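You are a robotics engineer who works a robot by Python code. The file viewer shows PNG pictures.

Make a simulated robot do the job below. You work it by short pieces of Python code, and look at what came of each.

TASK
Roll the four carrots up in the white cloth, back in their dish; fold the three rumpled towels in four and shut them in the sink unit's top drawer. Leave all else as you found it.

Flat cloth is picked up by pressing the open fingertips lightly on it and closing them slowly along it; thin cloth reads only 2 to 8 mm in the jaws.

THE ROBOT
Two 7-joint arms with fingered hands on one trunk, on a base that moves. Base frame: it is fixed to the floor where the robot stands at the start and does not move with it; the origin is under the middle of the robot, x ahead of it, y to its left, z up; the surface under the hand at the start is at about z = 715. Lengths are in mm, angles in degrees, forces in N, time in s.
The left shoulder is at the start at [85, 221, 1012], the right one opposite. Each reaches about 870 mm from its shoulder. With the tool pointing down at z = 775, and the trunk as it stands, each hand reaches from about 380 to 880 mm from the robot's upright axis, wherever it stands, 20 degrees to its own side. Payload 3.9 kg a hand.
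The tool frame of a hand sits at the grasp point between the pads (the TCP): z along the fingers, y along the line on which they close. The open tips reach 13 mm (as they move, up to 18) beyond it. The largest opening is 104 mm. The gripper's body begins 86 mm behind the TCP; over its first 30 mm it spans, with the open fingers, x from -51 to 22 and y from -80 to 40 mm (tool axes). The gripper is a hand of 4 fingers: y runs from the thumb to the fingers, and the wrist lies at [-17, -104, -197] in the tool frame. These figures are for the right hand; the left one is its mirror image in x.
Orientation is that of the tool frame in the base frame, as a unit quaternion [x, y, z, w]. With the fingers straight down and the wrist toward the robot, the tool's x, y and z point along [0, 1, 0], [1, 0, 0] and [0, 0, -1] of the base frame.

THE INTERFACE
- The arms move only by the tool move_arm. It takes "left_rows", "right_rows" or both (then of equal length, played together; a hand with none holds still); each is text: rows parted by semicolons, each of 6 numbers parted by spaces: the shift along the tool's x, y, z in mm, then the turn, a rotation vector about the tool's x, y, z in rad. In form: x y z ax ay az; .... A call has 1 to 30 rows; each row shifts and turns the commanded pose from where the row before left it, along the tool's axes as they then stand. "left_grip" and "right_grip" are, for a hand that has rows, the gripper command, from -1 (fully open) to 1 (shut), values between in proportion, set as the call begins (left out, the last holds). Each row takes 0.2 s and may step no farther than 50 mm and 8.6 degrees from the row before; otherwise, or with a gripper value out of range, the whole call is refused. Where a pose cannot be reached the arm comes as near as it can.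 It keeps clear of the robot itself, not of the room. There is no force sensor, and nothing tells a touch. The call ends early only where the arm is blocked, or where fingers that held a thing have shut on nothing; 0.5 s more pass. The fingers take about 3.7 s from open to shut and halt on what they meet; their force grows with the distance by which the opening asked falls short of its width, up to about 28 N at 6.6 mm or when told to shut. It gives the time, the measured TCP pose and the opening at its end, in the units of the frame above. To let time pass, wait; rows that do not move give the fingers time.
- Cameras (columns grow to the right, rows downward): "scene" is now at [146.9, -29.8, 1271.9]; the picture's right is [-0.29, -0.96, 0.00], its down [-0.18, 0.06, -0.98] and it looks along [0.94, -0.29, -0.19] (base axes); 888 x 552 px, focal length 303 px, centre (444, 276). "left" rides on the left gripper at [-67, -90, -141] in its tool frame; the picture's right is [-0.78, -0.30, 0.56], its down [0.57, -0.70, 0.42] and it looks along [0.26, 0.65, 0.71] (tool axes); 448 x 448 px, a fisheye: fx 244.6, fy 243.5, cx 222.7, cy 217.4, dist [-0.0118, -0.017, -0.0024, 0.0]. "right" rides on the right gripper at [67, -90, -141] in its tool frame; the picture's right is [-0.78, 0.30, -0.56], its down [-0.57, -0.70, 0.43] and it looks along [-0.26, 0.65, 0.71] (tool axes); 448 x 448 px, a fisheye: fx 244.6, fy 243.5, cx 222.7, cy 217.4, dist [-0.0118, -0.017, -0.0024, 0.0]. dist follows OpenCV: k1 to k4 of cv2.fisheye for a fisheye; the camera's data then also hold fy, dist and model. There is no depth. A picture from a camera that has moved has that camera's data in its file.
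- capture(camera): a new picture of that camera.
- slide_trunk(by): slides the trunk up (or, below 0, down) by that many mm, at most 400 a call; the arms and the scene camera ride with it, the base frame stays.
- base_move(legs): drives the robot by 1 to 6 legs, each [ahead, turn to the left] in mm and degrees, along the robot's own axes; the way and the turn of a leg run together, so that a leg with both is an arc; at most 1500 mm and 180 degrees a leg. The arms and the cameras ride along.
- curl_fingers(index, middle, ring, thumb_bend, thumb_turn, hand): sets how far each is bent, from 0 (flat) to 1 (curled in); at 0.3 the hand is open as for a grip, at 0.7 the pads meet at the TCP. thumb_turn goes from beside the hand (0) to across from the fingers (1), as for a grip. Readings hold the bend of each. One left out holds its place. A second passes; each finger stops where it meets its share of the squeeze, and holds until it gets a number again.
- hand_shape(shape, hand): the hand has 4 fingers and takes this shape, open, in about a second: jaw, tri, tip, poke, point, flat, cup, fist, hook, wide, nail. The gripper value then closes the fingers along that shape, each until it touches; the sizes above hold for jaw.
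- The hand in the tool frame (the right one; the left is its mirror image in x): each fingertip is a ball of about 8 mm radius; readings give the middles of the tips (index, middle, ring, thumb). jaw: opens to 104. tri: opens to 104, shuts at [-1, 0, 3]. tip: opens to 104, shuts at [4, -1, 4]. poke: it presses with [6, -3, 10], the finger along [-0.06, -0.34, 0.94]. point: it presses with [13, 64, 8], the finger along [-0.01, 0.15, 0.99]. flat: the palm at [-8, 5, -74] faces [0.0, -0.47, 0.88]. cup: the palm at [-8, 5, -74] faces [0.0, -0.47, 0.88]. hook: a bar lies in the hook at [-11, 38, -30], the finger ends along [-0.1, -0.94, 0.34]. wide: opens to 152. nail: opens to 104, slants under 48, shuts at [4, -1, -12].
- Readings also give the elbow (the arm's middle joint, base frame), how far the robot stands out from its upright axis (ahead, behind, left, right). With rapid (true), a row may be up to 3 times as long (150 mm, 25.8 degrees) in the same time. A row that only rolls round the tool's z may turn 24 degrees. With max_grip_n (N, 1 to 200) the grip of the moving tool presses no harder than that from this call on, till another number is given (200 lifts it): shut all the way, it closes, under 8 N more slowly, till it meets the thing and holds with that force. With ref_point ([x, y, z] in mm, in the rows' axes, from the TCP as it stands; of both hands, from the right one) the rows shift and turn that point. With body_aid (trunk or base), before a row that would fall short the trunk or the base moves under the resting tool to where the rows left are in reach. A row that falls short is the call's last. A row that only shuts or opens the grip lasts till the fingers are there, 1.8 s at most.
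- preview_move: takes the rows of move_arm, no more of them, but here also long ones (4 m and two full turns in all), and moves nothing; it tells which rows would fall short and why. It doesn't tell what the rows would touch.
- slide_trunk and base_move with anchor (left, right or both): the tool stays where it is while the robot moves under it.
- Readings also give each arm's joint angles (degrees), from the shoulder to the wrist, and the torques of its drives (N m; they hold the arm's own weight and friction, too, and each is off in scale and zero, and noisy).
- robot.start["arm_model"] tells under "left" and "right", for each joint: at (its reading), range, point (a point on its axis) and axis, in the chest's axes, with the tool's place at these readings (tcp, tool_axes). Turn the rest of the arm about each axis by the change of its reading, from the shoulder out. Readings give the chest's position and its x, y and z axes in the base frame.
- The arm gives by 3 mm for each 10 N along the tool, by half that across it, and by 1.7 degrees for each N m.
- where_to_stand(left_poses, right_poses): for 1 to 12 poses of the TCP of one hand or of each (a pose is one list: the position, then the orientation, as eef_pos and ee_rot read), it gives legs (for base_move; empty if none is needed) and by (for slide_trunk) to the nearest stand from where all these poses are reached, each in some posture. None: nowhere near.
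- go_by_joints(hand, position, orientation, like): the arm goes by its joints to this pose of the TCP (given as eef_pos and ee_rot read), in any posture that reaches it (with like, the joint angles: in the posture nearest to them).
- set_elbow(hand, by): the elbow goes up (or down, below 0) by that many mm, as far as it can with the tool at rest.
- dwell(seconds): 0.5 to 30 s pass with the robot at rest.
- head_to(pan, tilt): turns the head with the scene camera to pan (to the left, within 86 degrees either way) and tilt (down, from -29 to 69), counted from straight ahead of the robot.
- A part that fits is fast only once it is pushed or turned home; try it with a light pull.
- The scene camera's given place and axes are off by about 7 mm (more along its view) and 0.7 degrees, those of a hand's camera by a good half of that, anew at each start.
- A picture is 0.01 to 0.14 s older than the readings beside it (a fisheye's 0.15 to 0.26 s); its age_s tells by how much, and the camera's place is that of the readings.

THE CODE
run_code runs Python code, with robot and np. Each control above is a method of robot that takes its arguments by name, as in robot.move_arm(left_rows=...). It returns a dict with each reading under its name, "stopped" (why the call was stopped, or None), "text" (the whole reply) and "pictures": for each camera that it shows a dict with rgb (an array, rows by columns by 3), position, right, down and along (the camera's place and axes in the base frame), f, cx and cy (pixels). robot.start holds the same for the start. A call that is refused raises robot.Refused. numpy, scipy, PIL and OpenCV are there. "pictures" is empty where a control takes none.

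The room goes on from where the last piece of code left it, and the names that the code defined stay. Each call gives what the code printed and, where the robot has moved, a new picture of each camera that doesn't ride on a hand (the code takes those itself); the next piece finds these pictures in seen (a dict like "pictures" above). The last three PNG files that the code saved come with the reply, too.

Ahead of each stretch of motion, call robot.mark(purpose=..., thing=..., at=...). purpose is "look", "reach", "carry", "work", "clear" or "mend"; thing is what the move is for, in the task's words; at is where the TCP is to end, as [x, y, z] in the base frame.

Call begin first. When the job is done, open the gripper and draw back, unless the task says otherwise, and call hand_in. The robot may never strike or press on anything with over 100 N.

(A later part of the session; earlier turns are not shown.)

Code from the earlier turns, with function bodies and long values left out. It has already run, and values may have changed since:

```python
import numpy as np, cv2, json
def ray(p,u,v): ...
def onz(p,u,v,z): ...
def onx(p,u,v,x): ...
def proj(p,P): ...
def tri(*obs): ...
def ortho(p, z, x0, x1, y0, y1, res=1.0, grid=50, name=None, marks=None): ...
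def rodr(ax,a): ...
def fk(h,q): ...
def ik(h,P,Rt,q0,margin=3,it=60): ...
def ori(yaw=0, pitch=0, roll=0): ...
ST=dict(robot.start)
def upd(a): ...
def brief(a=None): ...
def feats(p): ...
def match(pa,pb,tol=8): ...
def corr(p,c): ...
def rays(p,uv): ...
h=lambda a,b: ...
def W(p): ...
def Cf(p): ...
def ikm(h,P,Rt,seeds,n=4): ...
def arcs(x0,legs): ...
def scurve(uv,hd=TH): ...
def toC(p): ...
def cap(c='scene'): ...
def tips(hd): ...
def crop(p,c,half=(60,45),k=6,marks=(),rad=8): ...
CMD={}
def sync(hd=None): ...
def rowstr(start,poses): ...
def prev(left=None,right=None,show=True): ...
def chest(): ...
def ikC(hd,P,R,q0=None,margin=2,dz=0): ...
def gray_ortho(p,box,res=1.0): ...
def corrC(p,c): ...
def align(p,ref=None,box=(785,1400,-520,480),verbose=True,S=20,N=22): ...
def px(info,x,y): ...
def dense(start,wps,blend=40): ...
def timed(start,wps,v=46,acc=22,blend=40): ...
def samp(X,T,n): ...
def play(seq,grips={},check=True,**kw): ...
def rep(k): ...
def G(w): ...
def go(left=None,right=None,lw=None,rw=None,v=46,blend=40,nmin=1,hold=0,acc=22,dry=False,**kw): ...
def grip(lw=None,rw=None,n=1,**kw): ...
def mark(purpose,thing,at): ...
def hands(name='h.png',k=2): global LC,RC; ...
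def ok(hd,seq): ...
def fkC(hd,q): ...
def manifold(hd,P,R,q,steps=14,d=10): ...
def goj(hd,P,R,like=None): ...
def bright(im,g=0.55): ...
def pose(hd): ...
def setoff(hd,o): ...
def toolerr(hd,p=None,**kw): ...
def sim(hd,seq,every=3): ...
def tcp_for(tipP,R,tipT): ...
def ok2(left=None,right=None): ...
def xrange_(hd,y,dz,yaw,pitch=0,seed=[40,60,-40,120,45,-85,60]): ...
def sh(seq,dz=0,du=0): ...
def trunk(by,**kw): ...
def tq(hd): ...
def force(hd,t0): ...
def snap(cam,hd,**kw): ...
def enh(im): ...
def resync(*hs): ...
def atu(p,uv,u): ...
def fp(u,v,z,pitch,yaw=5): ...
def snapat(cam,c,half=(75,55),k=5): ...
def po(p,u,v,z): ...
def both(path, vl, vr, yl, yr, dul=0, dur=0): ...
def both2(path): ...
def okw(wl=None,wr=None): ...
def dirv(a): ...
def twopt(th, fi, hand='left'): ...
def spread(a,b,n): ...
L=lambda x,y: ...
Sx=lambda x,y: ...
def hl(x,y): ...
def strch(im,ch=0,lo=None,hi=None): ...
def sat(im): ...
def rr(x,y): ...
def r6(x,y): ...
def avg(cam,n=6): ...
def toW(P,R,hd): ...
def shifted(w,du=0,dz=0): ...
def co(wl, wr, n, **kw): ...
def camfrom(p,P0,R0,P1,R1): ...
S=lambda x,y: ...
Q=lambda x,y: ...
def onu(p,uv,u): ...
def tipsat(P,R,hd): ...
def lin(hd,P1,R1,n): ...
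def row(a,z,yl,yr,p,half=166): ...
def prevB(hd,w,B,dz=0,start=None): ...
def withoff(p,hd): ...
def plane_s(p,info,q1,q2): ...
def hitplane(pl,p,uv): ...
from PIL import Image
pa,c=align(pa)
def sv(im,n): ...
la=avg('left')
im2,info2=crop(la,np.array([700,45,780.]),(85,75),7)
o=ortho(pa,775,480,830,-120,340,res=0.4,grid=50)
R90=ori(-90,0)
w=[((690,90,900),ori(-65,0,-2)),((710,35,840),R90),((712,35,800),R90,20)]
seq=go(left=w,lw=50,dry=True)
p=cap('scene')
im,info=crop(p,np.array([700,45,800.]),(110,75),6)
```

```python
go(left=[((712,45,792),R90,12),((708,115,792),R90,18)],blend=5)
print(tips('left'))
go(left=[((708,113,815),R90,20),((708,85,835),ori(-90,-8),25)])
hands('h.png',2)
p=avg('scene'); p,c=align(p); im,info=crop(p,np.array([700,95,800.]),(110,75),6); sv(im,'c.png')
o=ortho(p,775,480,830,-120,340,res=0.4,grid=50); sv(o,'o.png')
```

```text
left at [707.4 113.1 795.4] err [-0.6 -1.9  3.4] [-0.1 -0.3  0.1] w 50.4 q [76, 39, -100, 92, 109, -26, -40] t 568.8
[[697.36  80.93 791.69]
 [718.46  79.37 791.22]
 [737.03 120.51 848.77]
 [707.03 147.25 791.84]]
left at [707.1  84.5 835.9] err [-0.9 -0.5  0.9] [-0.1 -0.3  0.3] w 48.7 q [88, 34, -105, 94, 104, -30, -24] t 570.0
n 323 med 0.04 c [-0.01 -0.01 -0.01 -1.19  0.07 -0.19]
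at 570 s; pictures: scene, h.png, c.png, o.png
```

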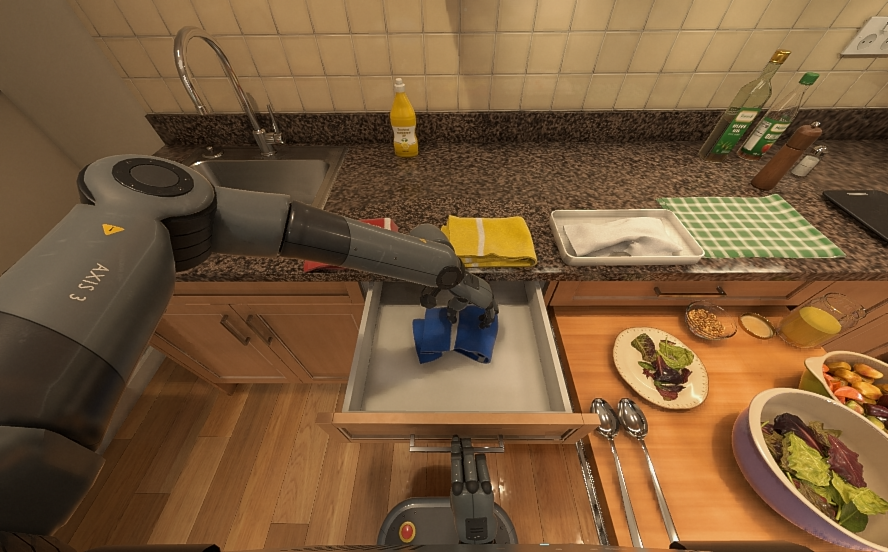

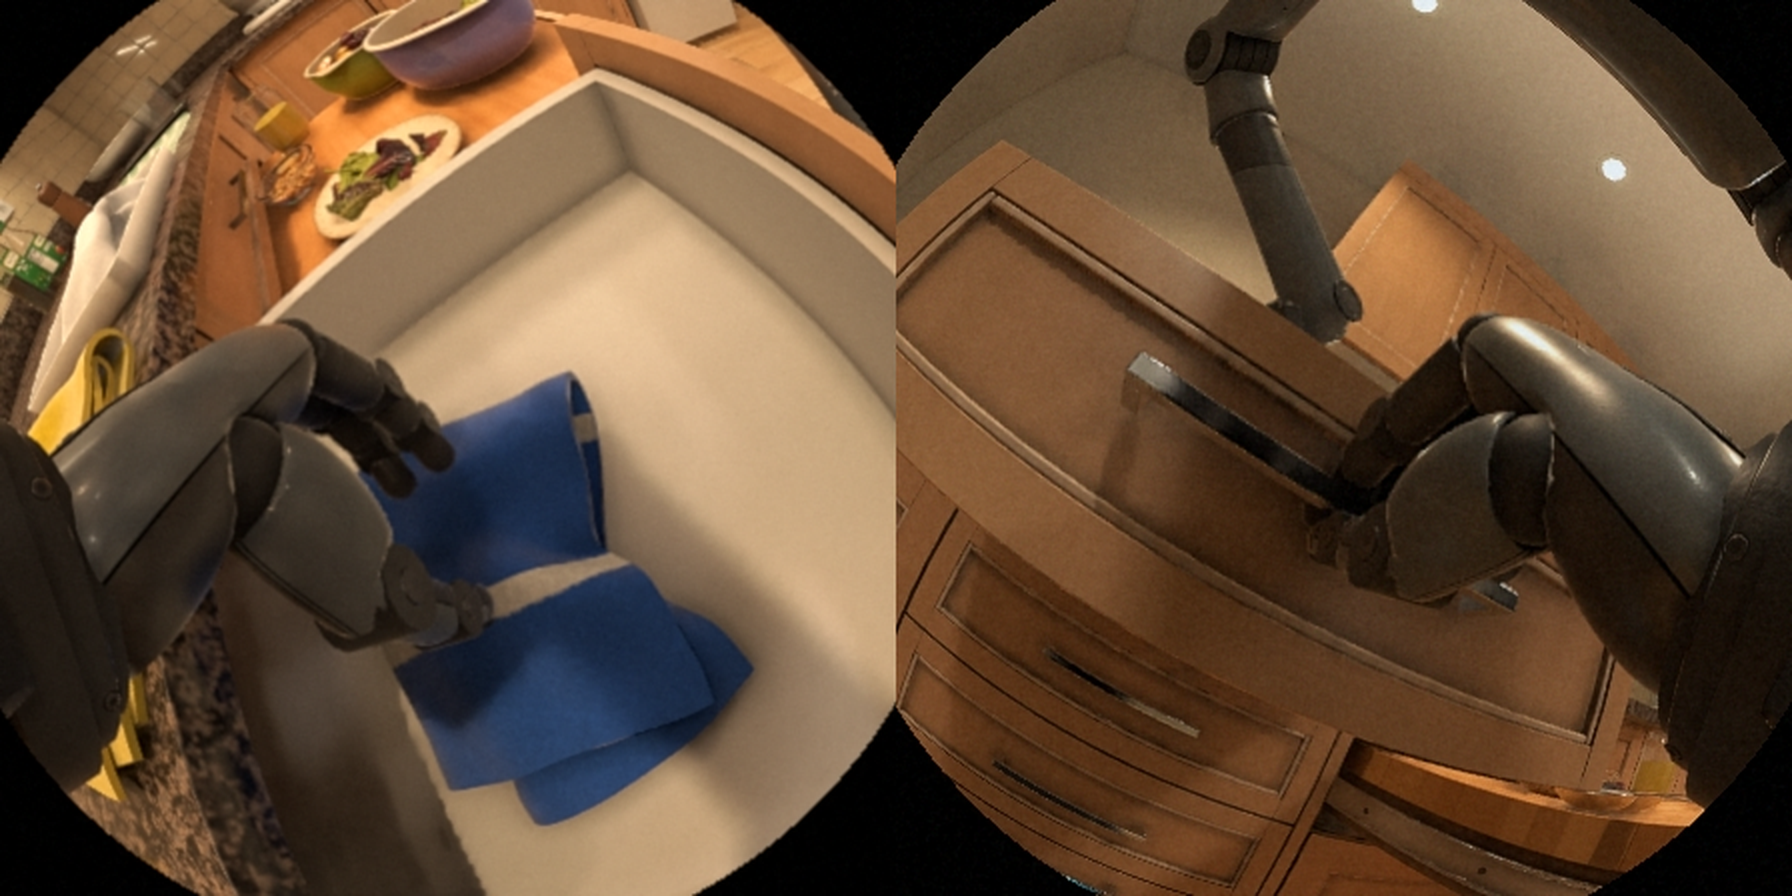

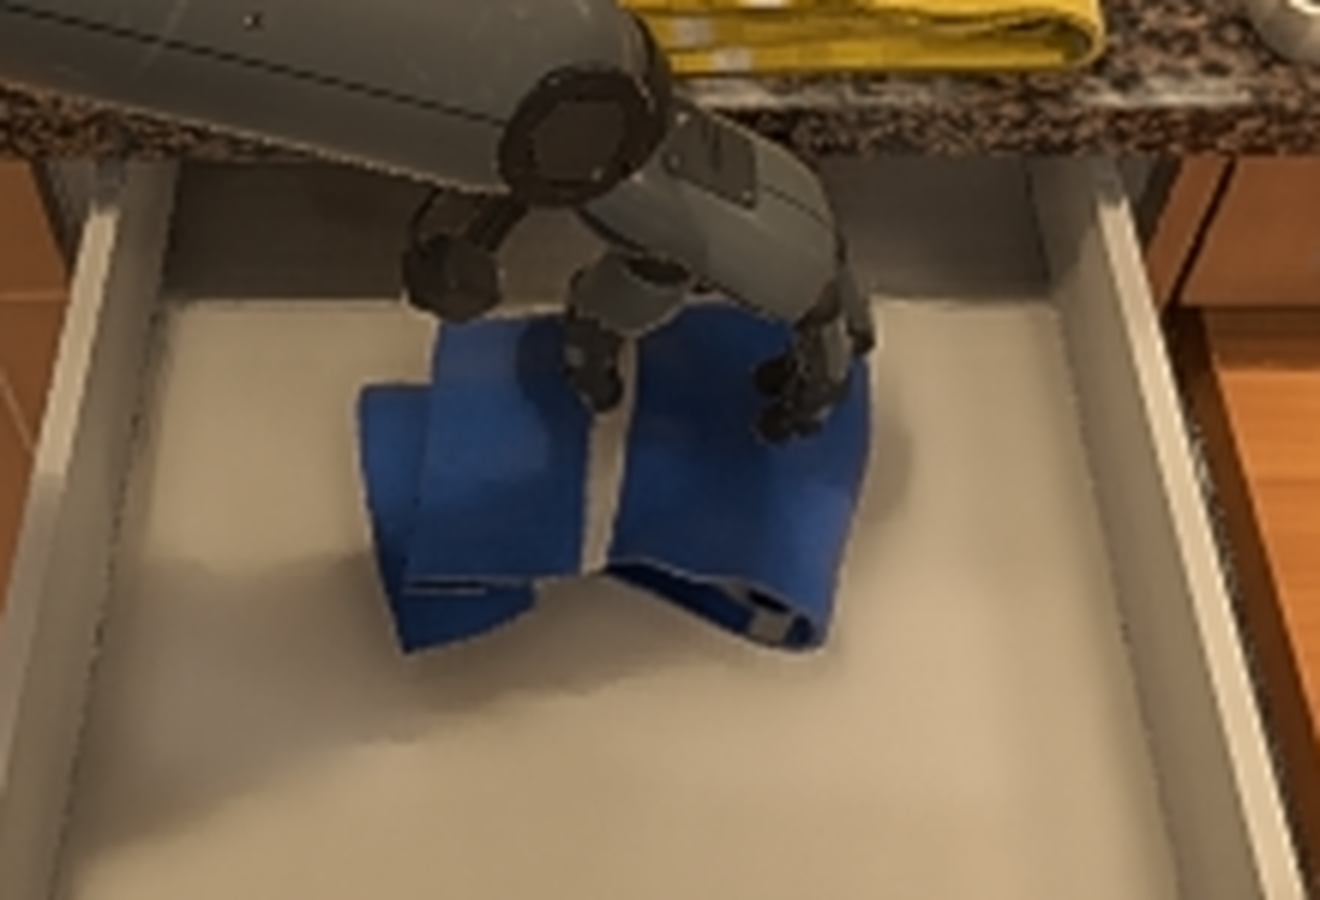

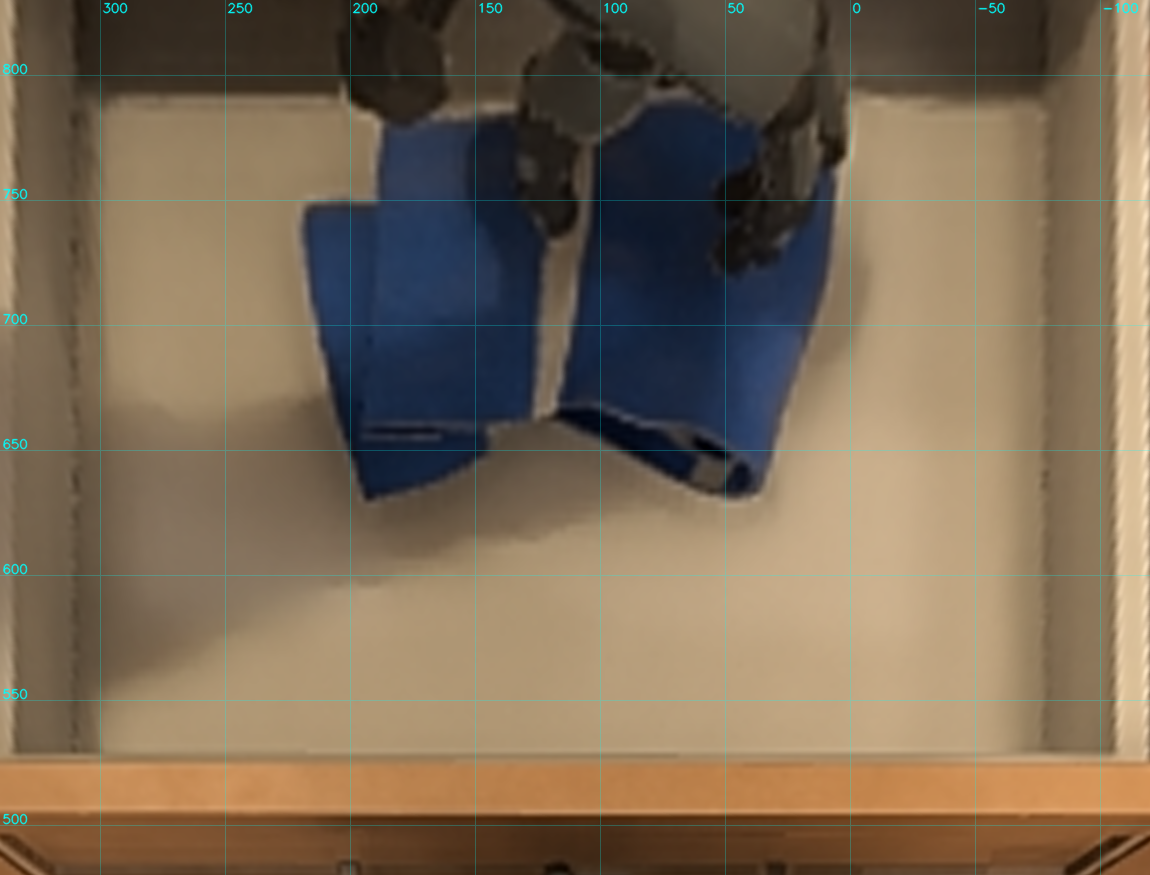

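```python
T=tips('left'); print(T)
im,info=crop(p,np.array([705,80,820.]),(50,38),14,marks=[T[0],T[1],T[3]]); sv(im,'c.png')
la=avg('left'); im2,info2=crop(la,np.array([690,60,785.]),(100,90),6,marks=[T[0],T[1],T[3]]); sv(im2,'c2.png')
o=ortho(la,785,560,800,-100,260,res=0.3,grid=20); sv(o,'o.png')
```

```text
[[697.22  53.16 827.75]
 [718.34  51.78 827.05]
 [736.8   84.55 889.77]
 [706.92 117.71 838.1 ]]
at 570 s; pictures: c.png, c2.png, o.png
```

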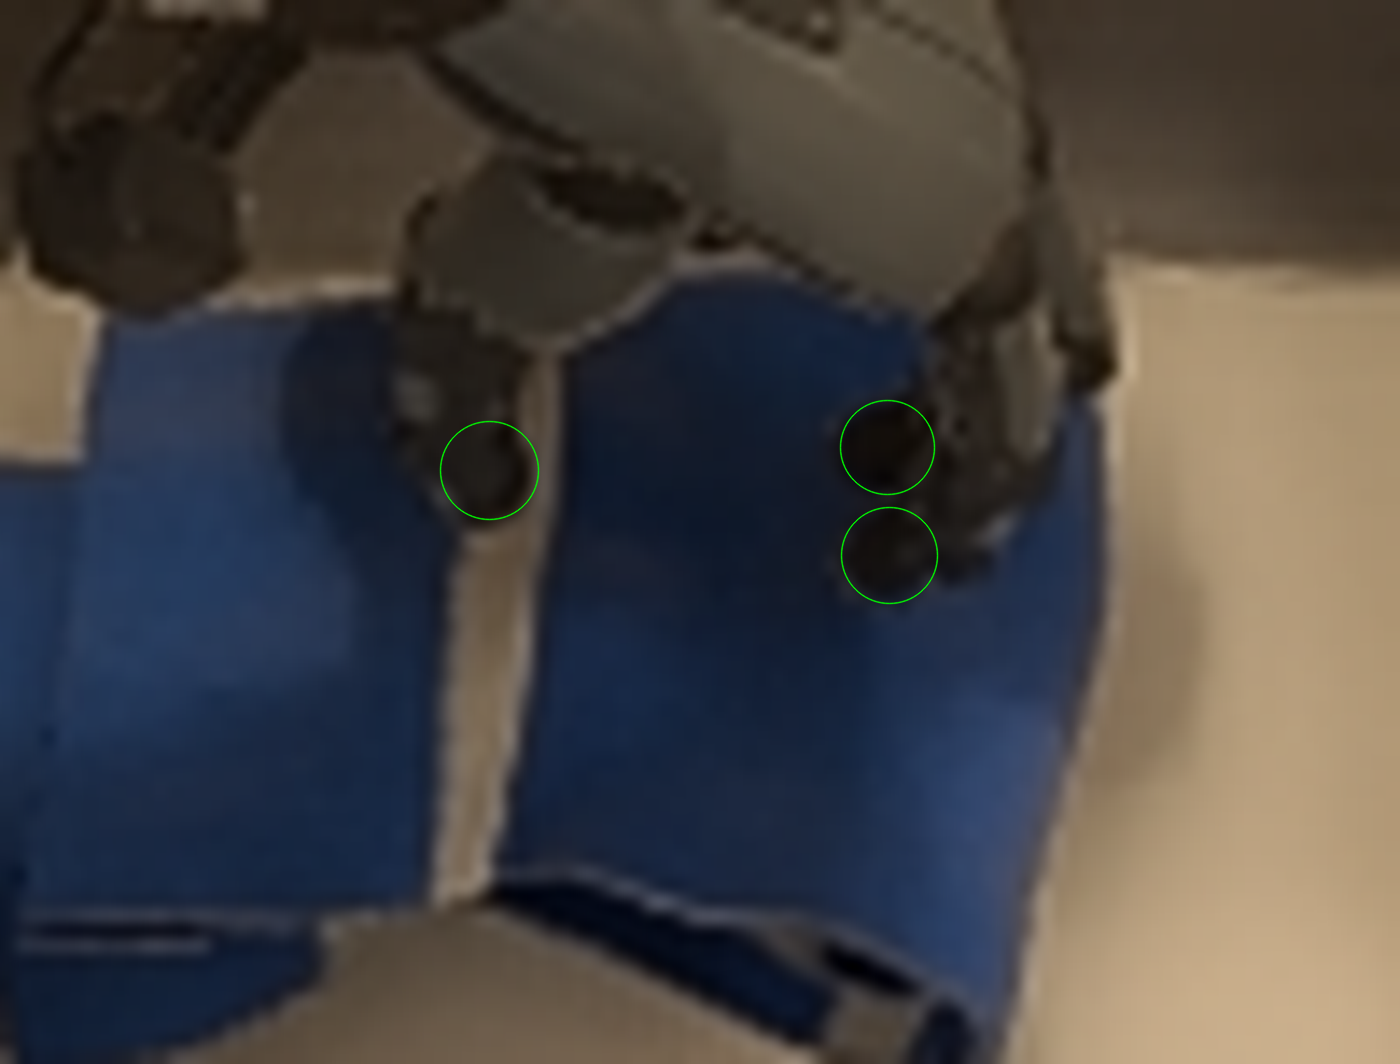

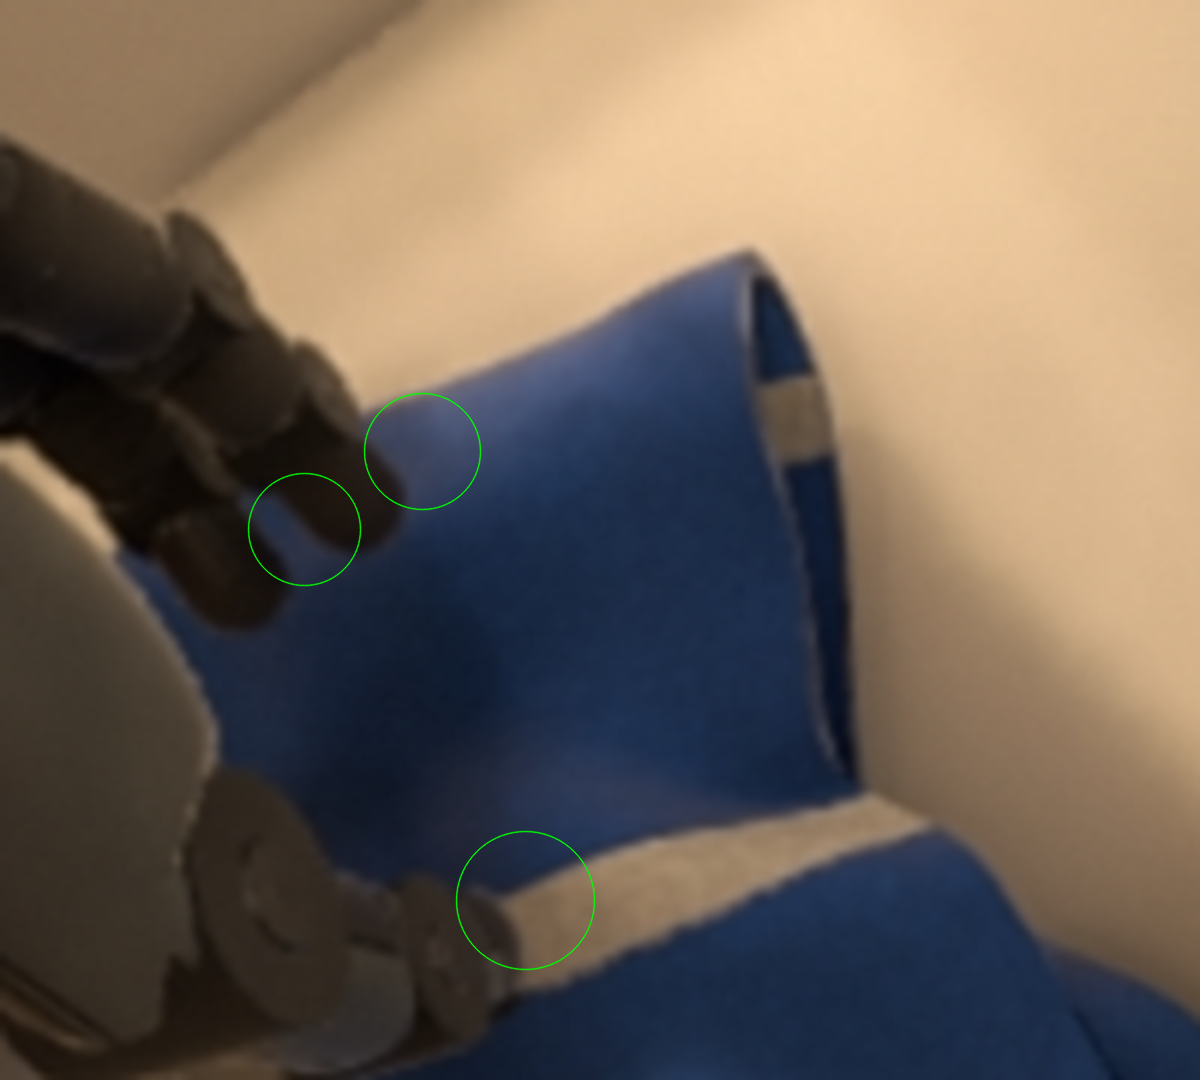

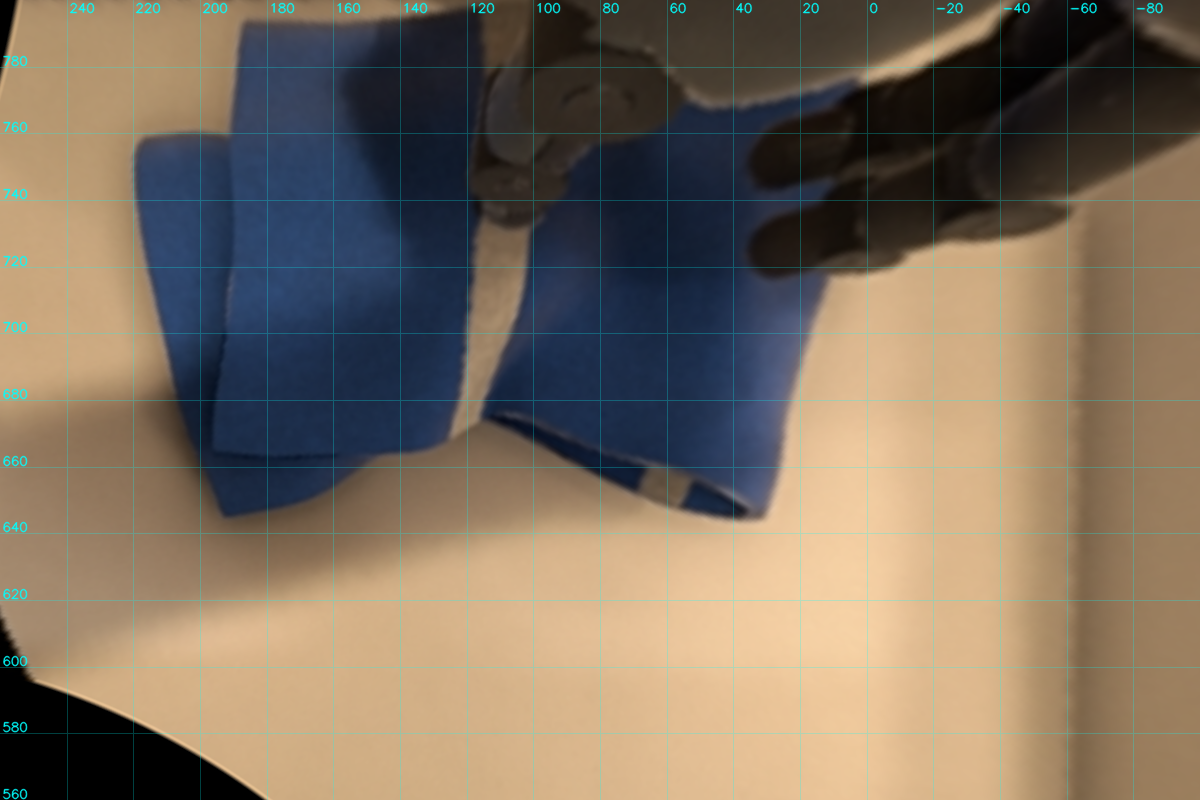

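```python
RP=ori(-93,-13)
mark('mend','blue towel',(710,22,778))
go(left=[((710,24,822),RP,25),((710,21,795),RP,15),((710,21,779),RP,8)],lw=36,blend=15)
T=tips('left'); print(T, ST['left_bend'])
hands('h.png',2)
p=avg('scene'); p,c=align(p); im,info=crop(p,np.array([705,60,790.]),(80,55),9,marks=[T[0],T[1],T[3]]); sv(im,'c.png')
```

```text
left at [708.6  19.4 784. ] err [-1.4 -1.6  5. ] [-0.2 -0.4  0. ] w 36.5 q [84, 15, -104, 74, 104, -35, -26] t 571.7
[[697.71  -3.75 774.12]
 [718.03  -5.8  774.15]
 [737.98  13.44 836.75]
 [709.94  46.64 786.91]] [0.57, 0.56, 0.95, 0.56, 1.0]
n 328 med 0.05 c [-0.01 -0.   -0.   -1.2   0.15 -0.13]
at 572 s; pictures: scene, h.png, c.png
```

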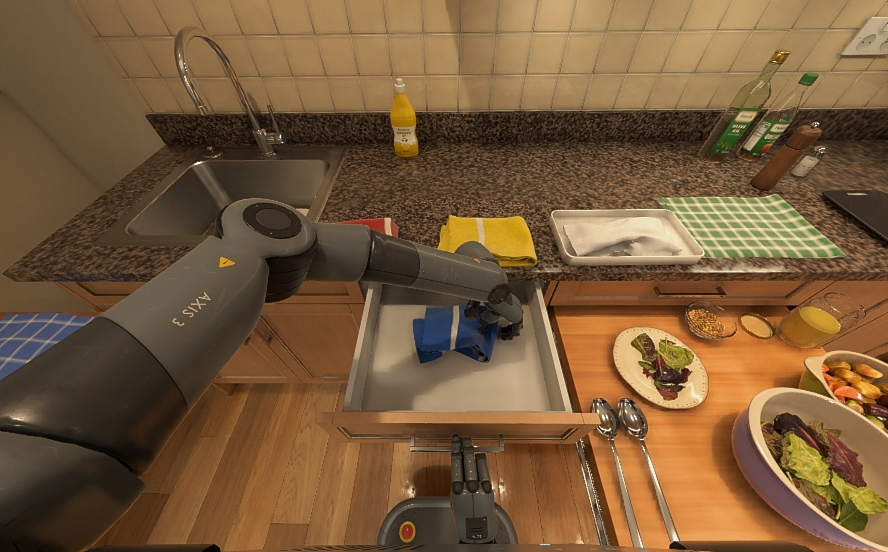

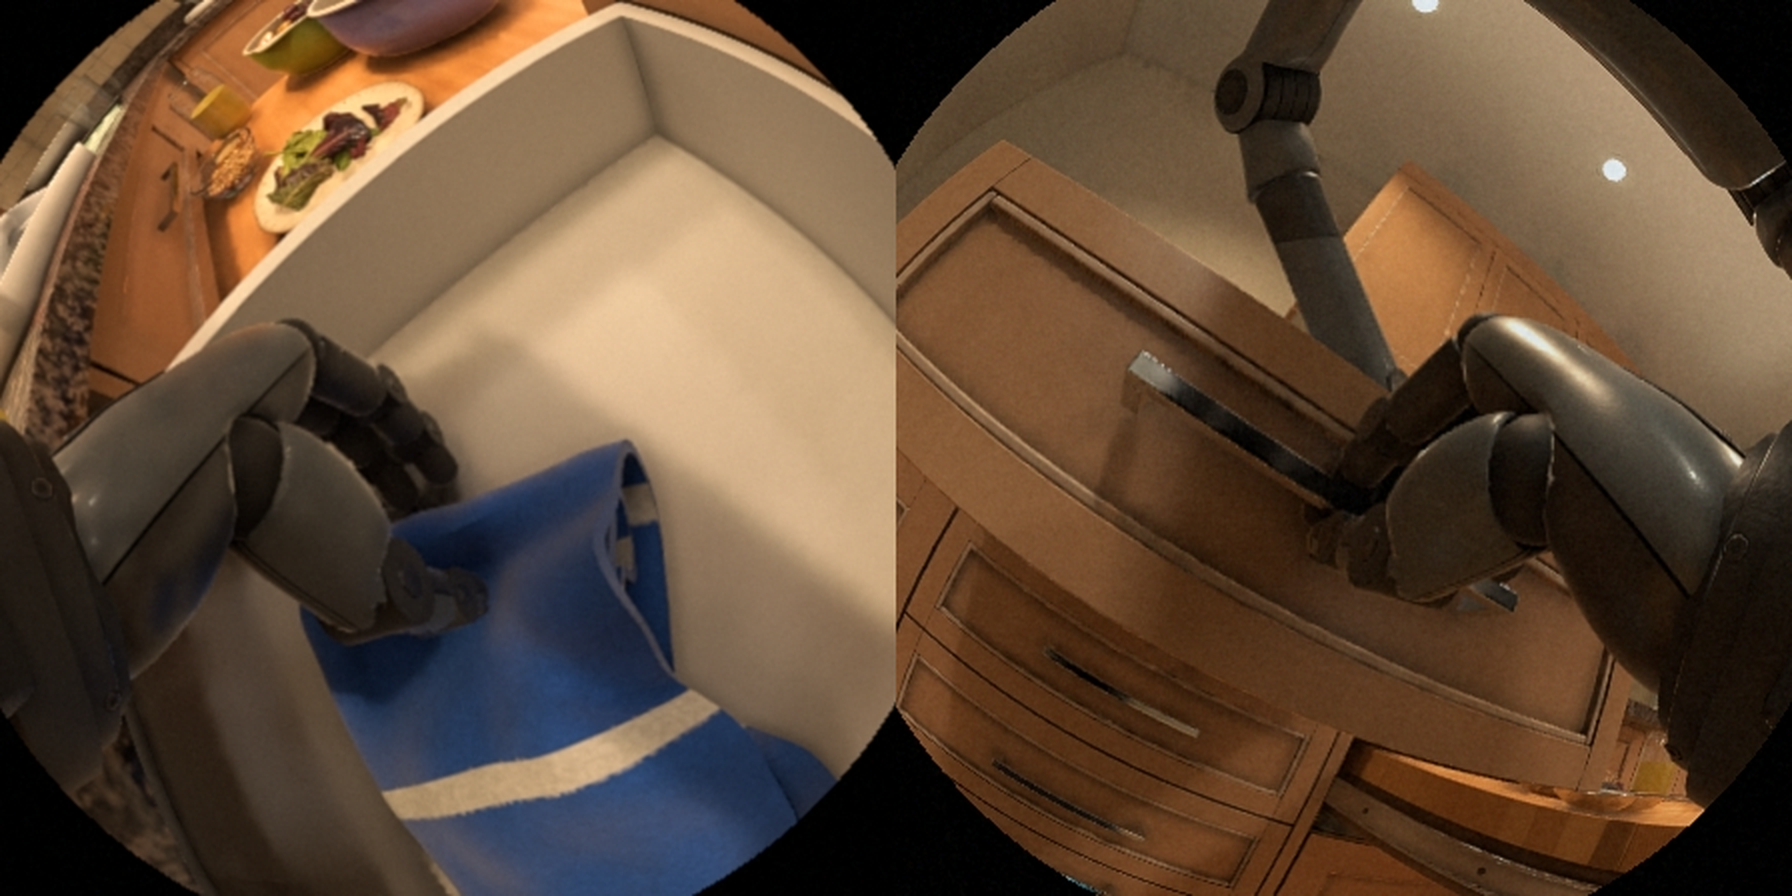

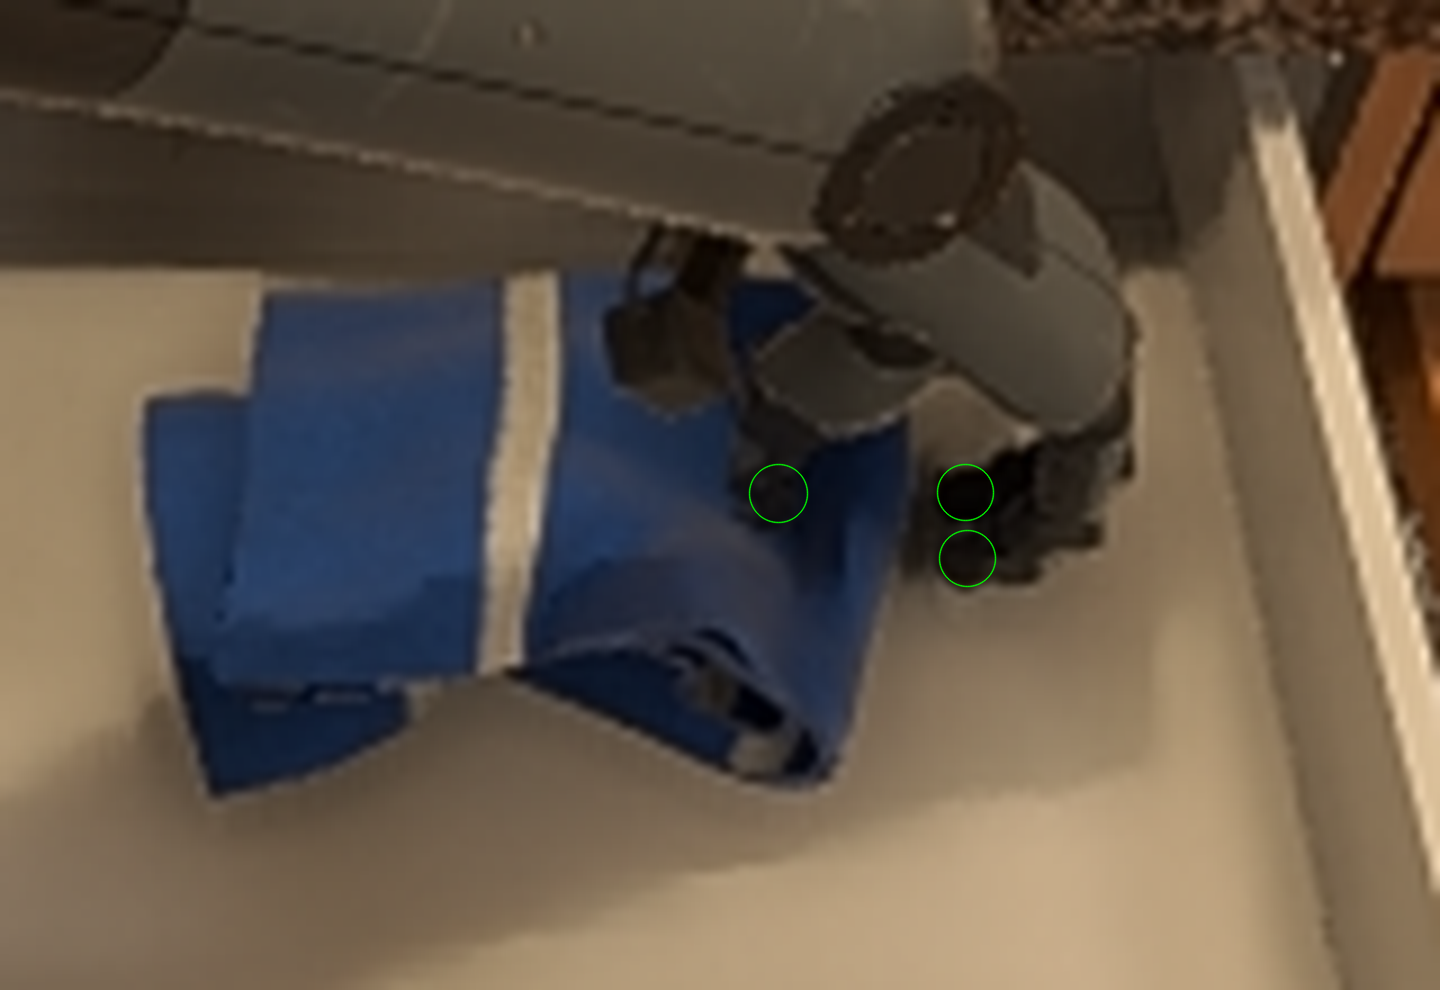

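```python
go(left=[((710,27,782),RP)],lw=0,nmin=8,hold=6,max_grip_n=7)
print(tips('left'),ST['left_bend'])
im0=hands('h0.png',2)
go(left=[((706,36,800),RP,10),((697,70,860),ori(-92,-8),22)],lw=0,max_grip_n=200)
T=tips('left'); print(T, ST['left_bend'])
hands('h.png',2)
p=avg('scene'); im,info=crop(p,np.array([700,100,830.]),(110,75),6); sv(im,'c.png')
```

```text
left at [708.3  24.7 785. ] err [-1.7 -2.3  3. ] [-0.1 -0.4  0. ] w 3.5 q [84, 16, -105, 76, 104, -35, -26] t 576.6
[[701.34  24.36 781.49]
 [719.26  24.32 781.32]
 [736.74  12.05 849.65]
 [710.87  48.58 787.12]] [0.71, 0.71, 1.0, 0.6, 1.0]
left at [694.9  69.8 860.9] err [-2.1 -0.2  0.9] [-0.1 -0.1  0.1] w 0.0 q [91, 35, -104, 97, 105, -32, -23] t 578.3
[[688.15  69.23 857.56]
 [705.76  69.22 857.15]
 [725.05  64.87 924.5 ]
 [695.93  90.27 861.34]] [0.71, 0.71, 1.0, 0.61, 1.0]
at 578 s; pictures: scene, h0.png, h.png, c.png
```

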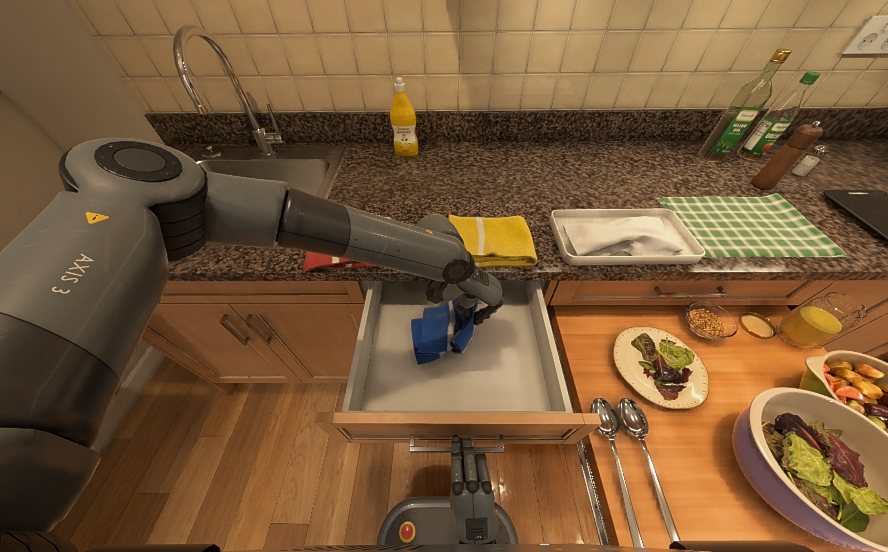

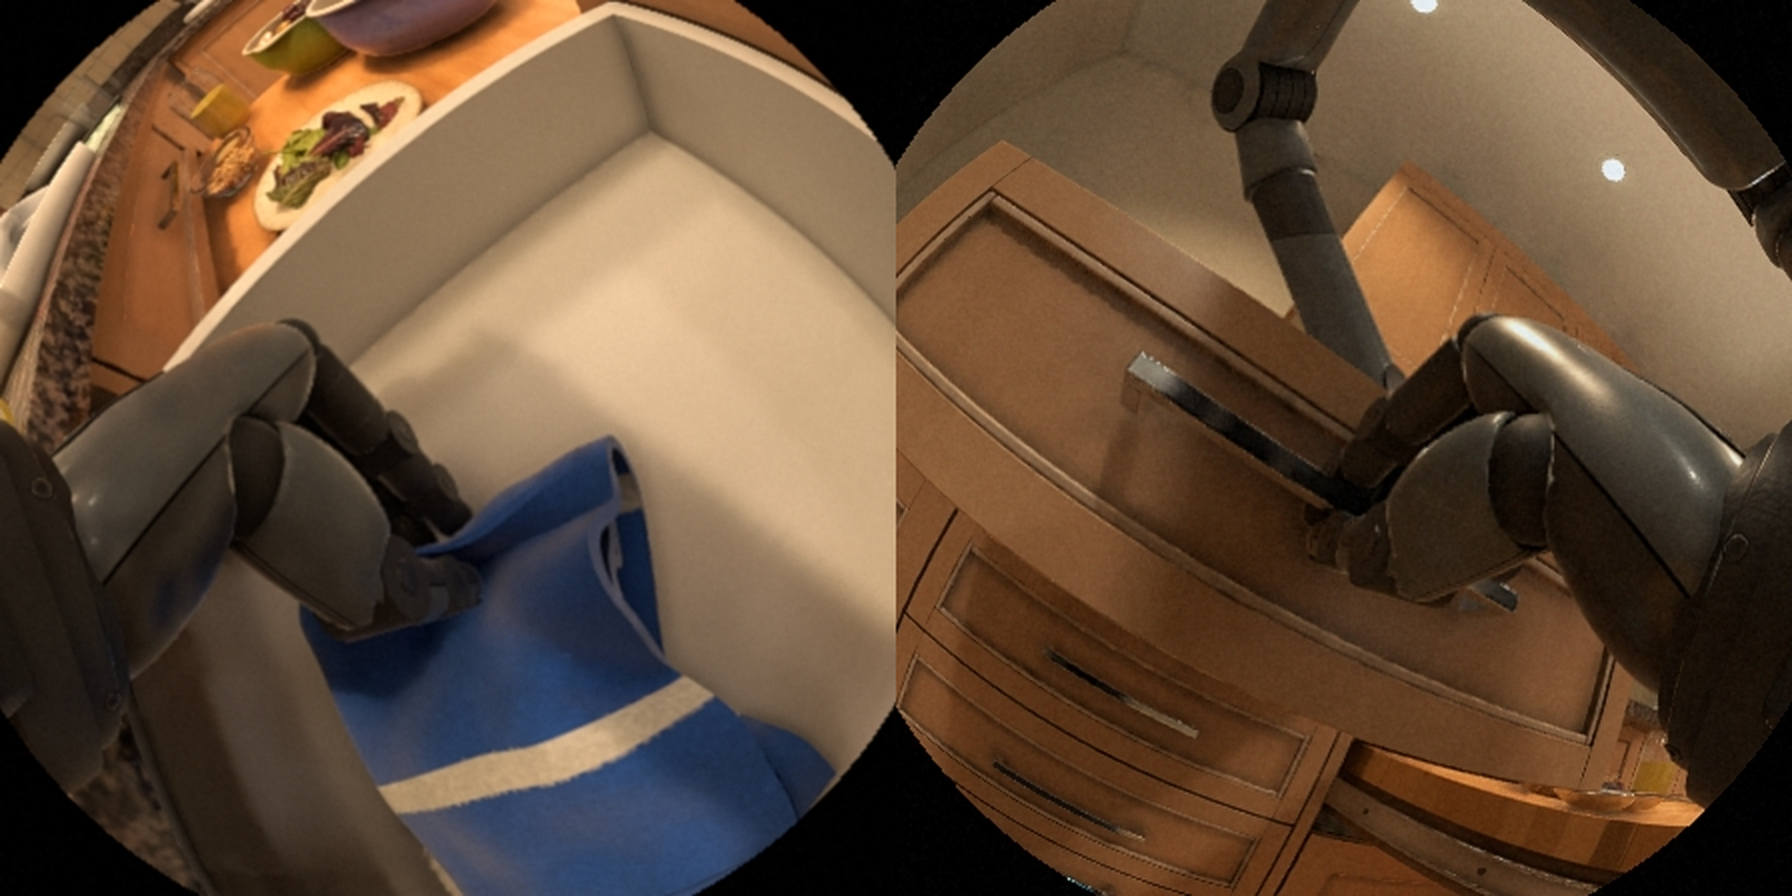

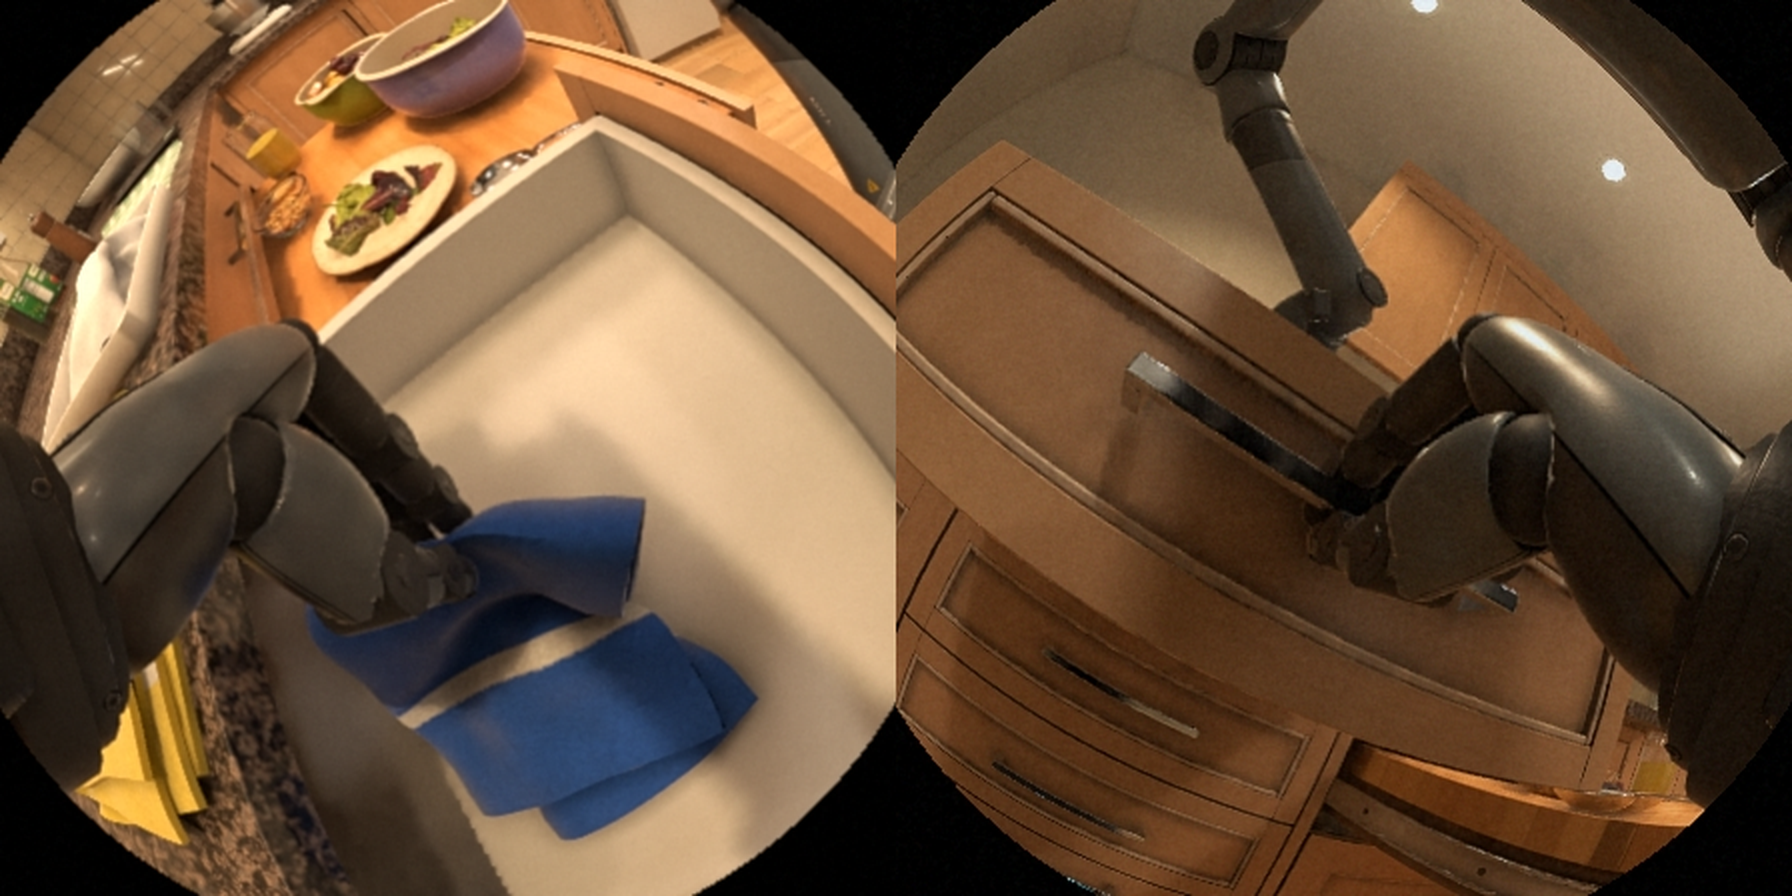

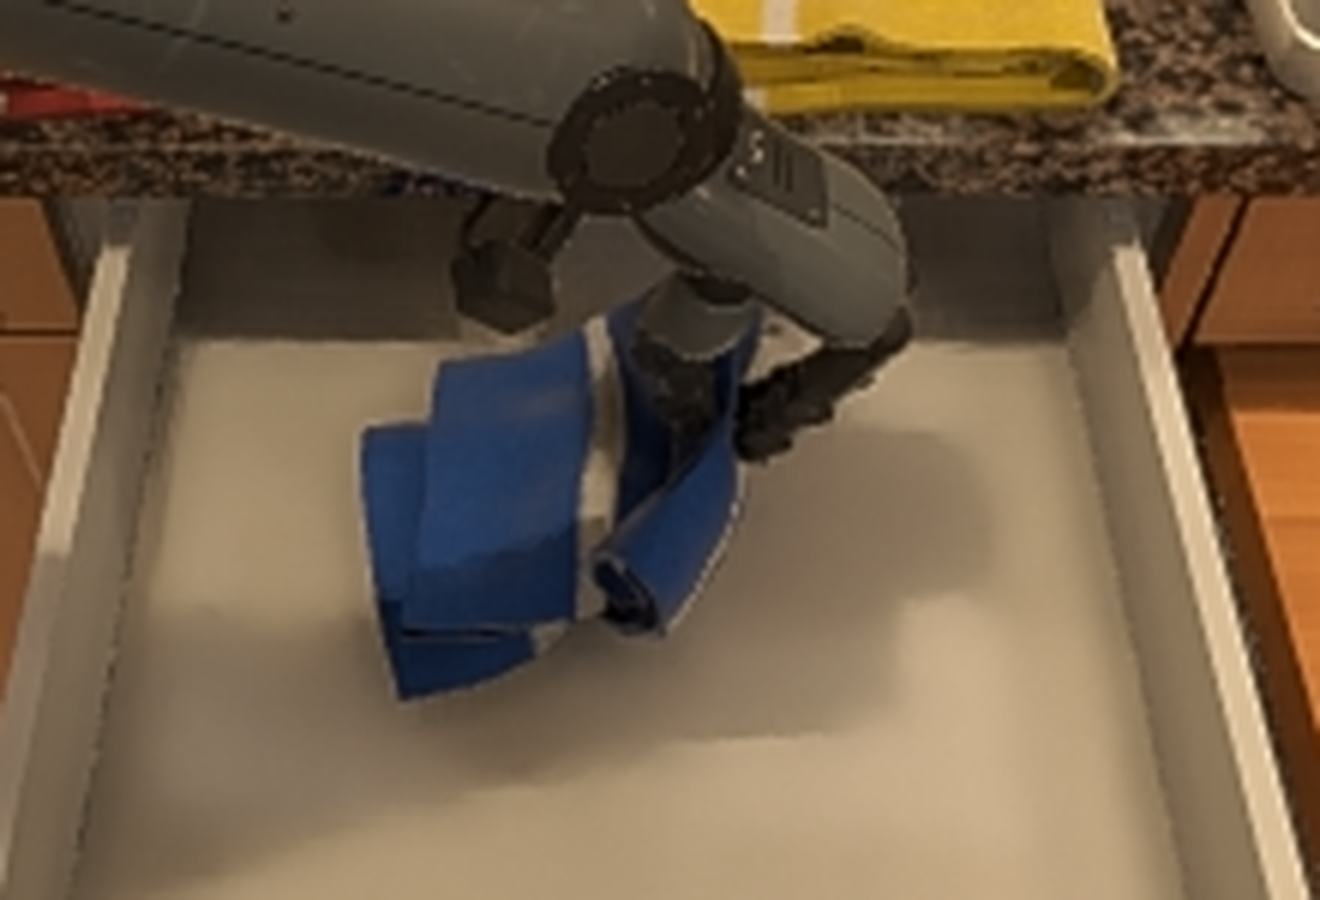

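```python
w=[((690,130,930),ori(-91,-3),28),((688,205,1005),ori(-90,0),28)]
print(okw(wl=w))
go(left=w,lw=0)
T=tips('left'); print(T, ST['left_bend'])
hands('h.png',2)
p=avg('scene'); im,info=crop(p,np.array([700,180,900.]),(110,85),6); sv(im,'c.png')
```

```text
OK
left at [ 685.9  204.3 1006. ] err [-2.1 -0.7  1. ] [ 0.  -0.2  0.1] w 0.0 q [92, 71, -91, 118, 123, -44, -41] t 580.8
[[ 679.24  203.11 1002.77]
 [ 697.35  202.24 1001.05]
 [ 716.06  209.27 1069.62]
 [ 688.4   224.33 1002.81]] [0.71, 0.71, 1.0, 0.61, 1.0]
at 585 s; pictures: scene, h.png, c.png
```

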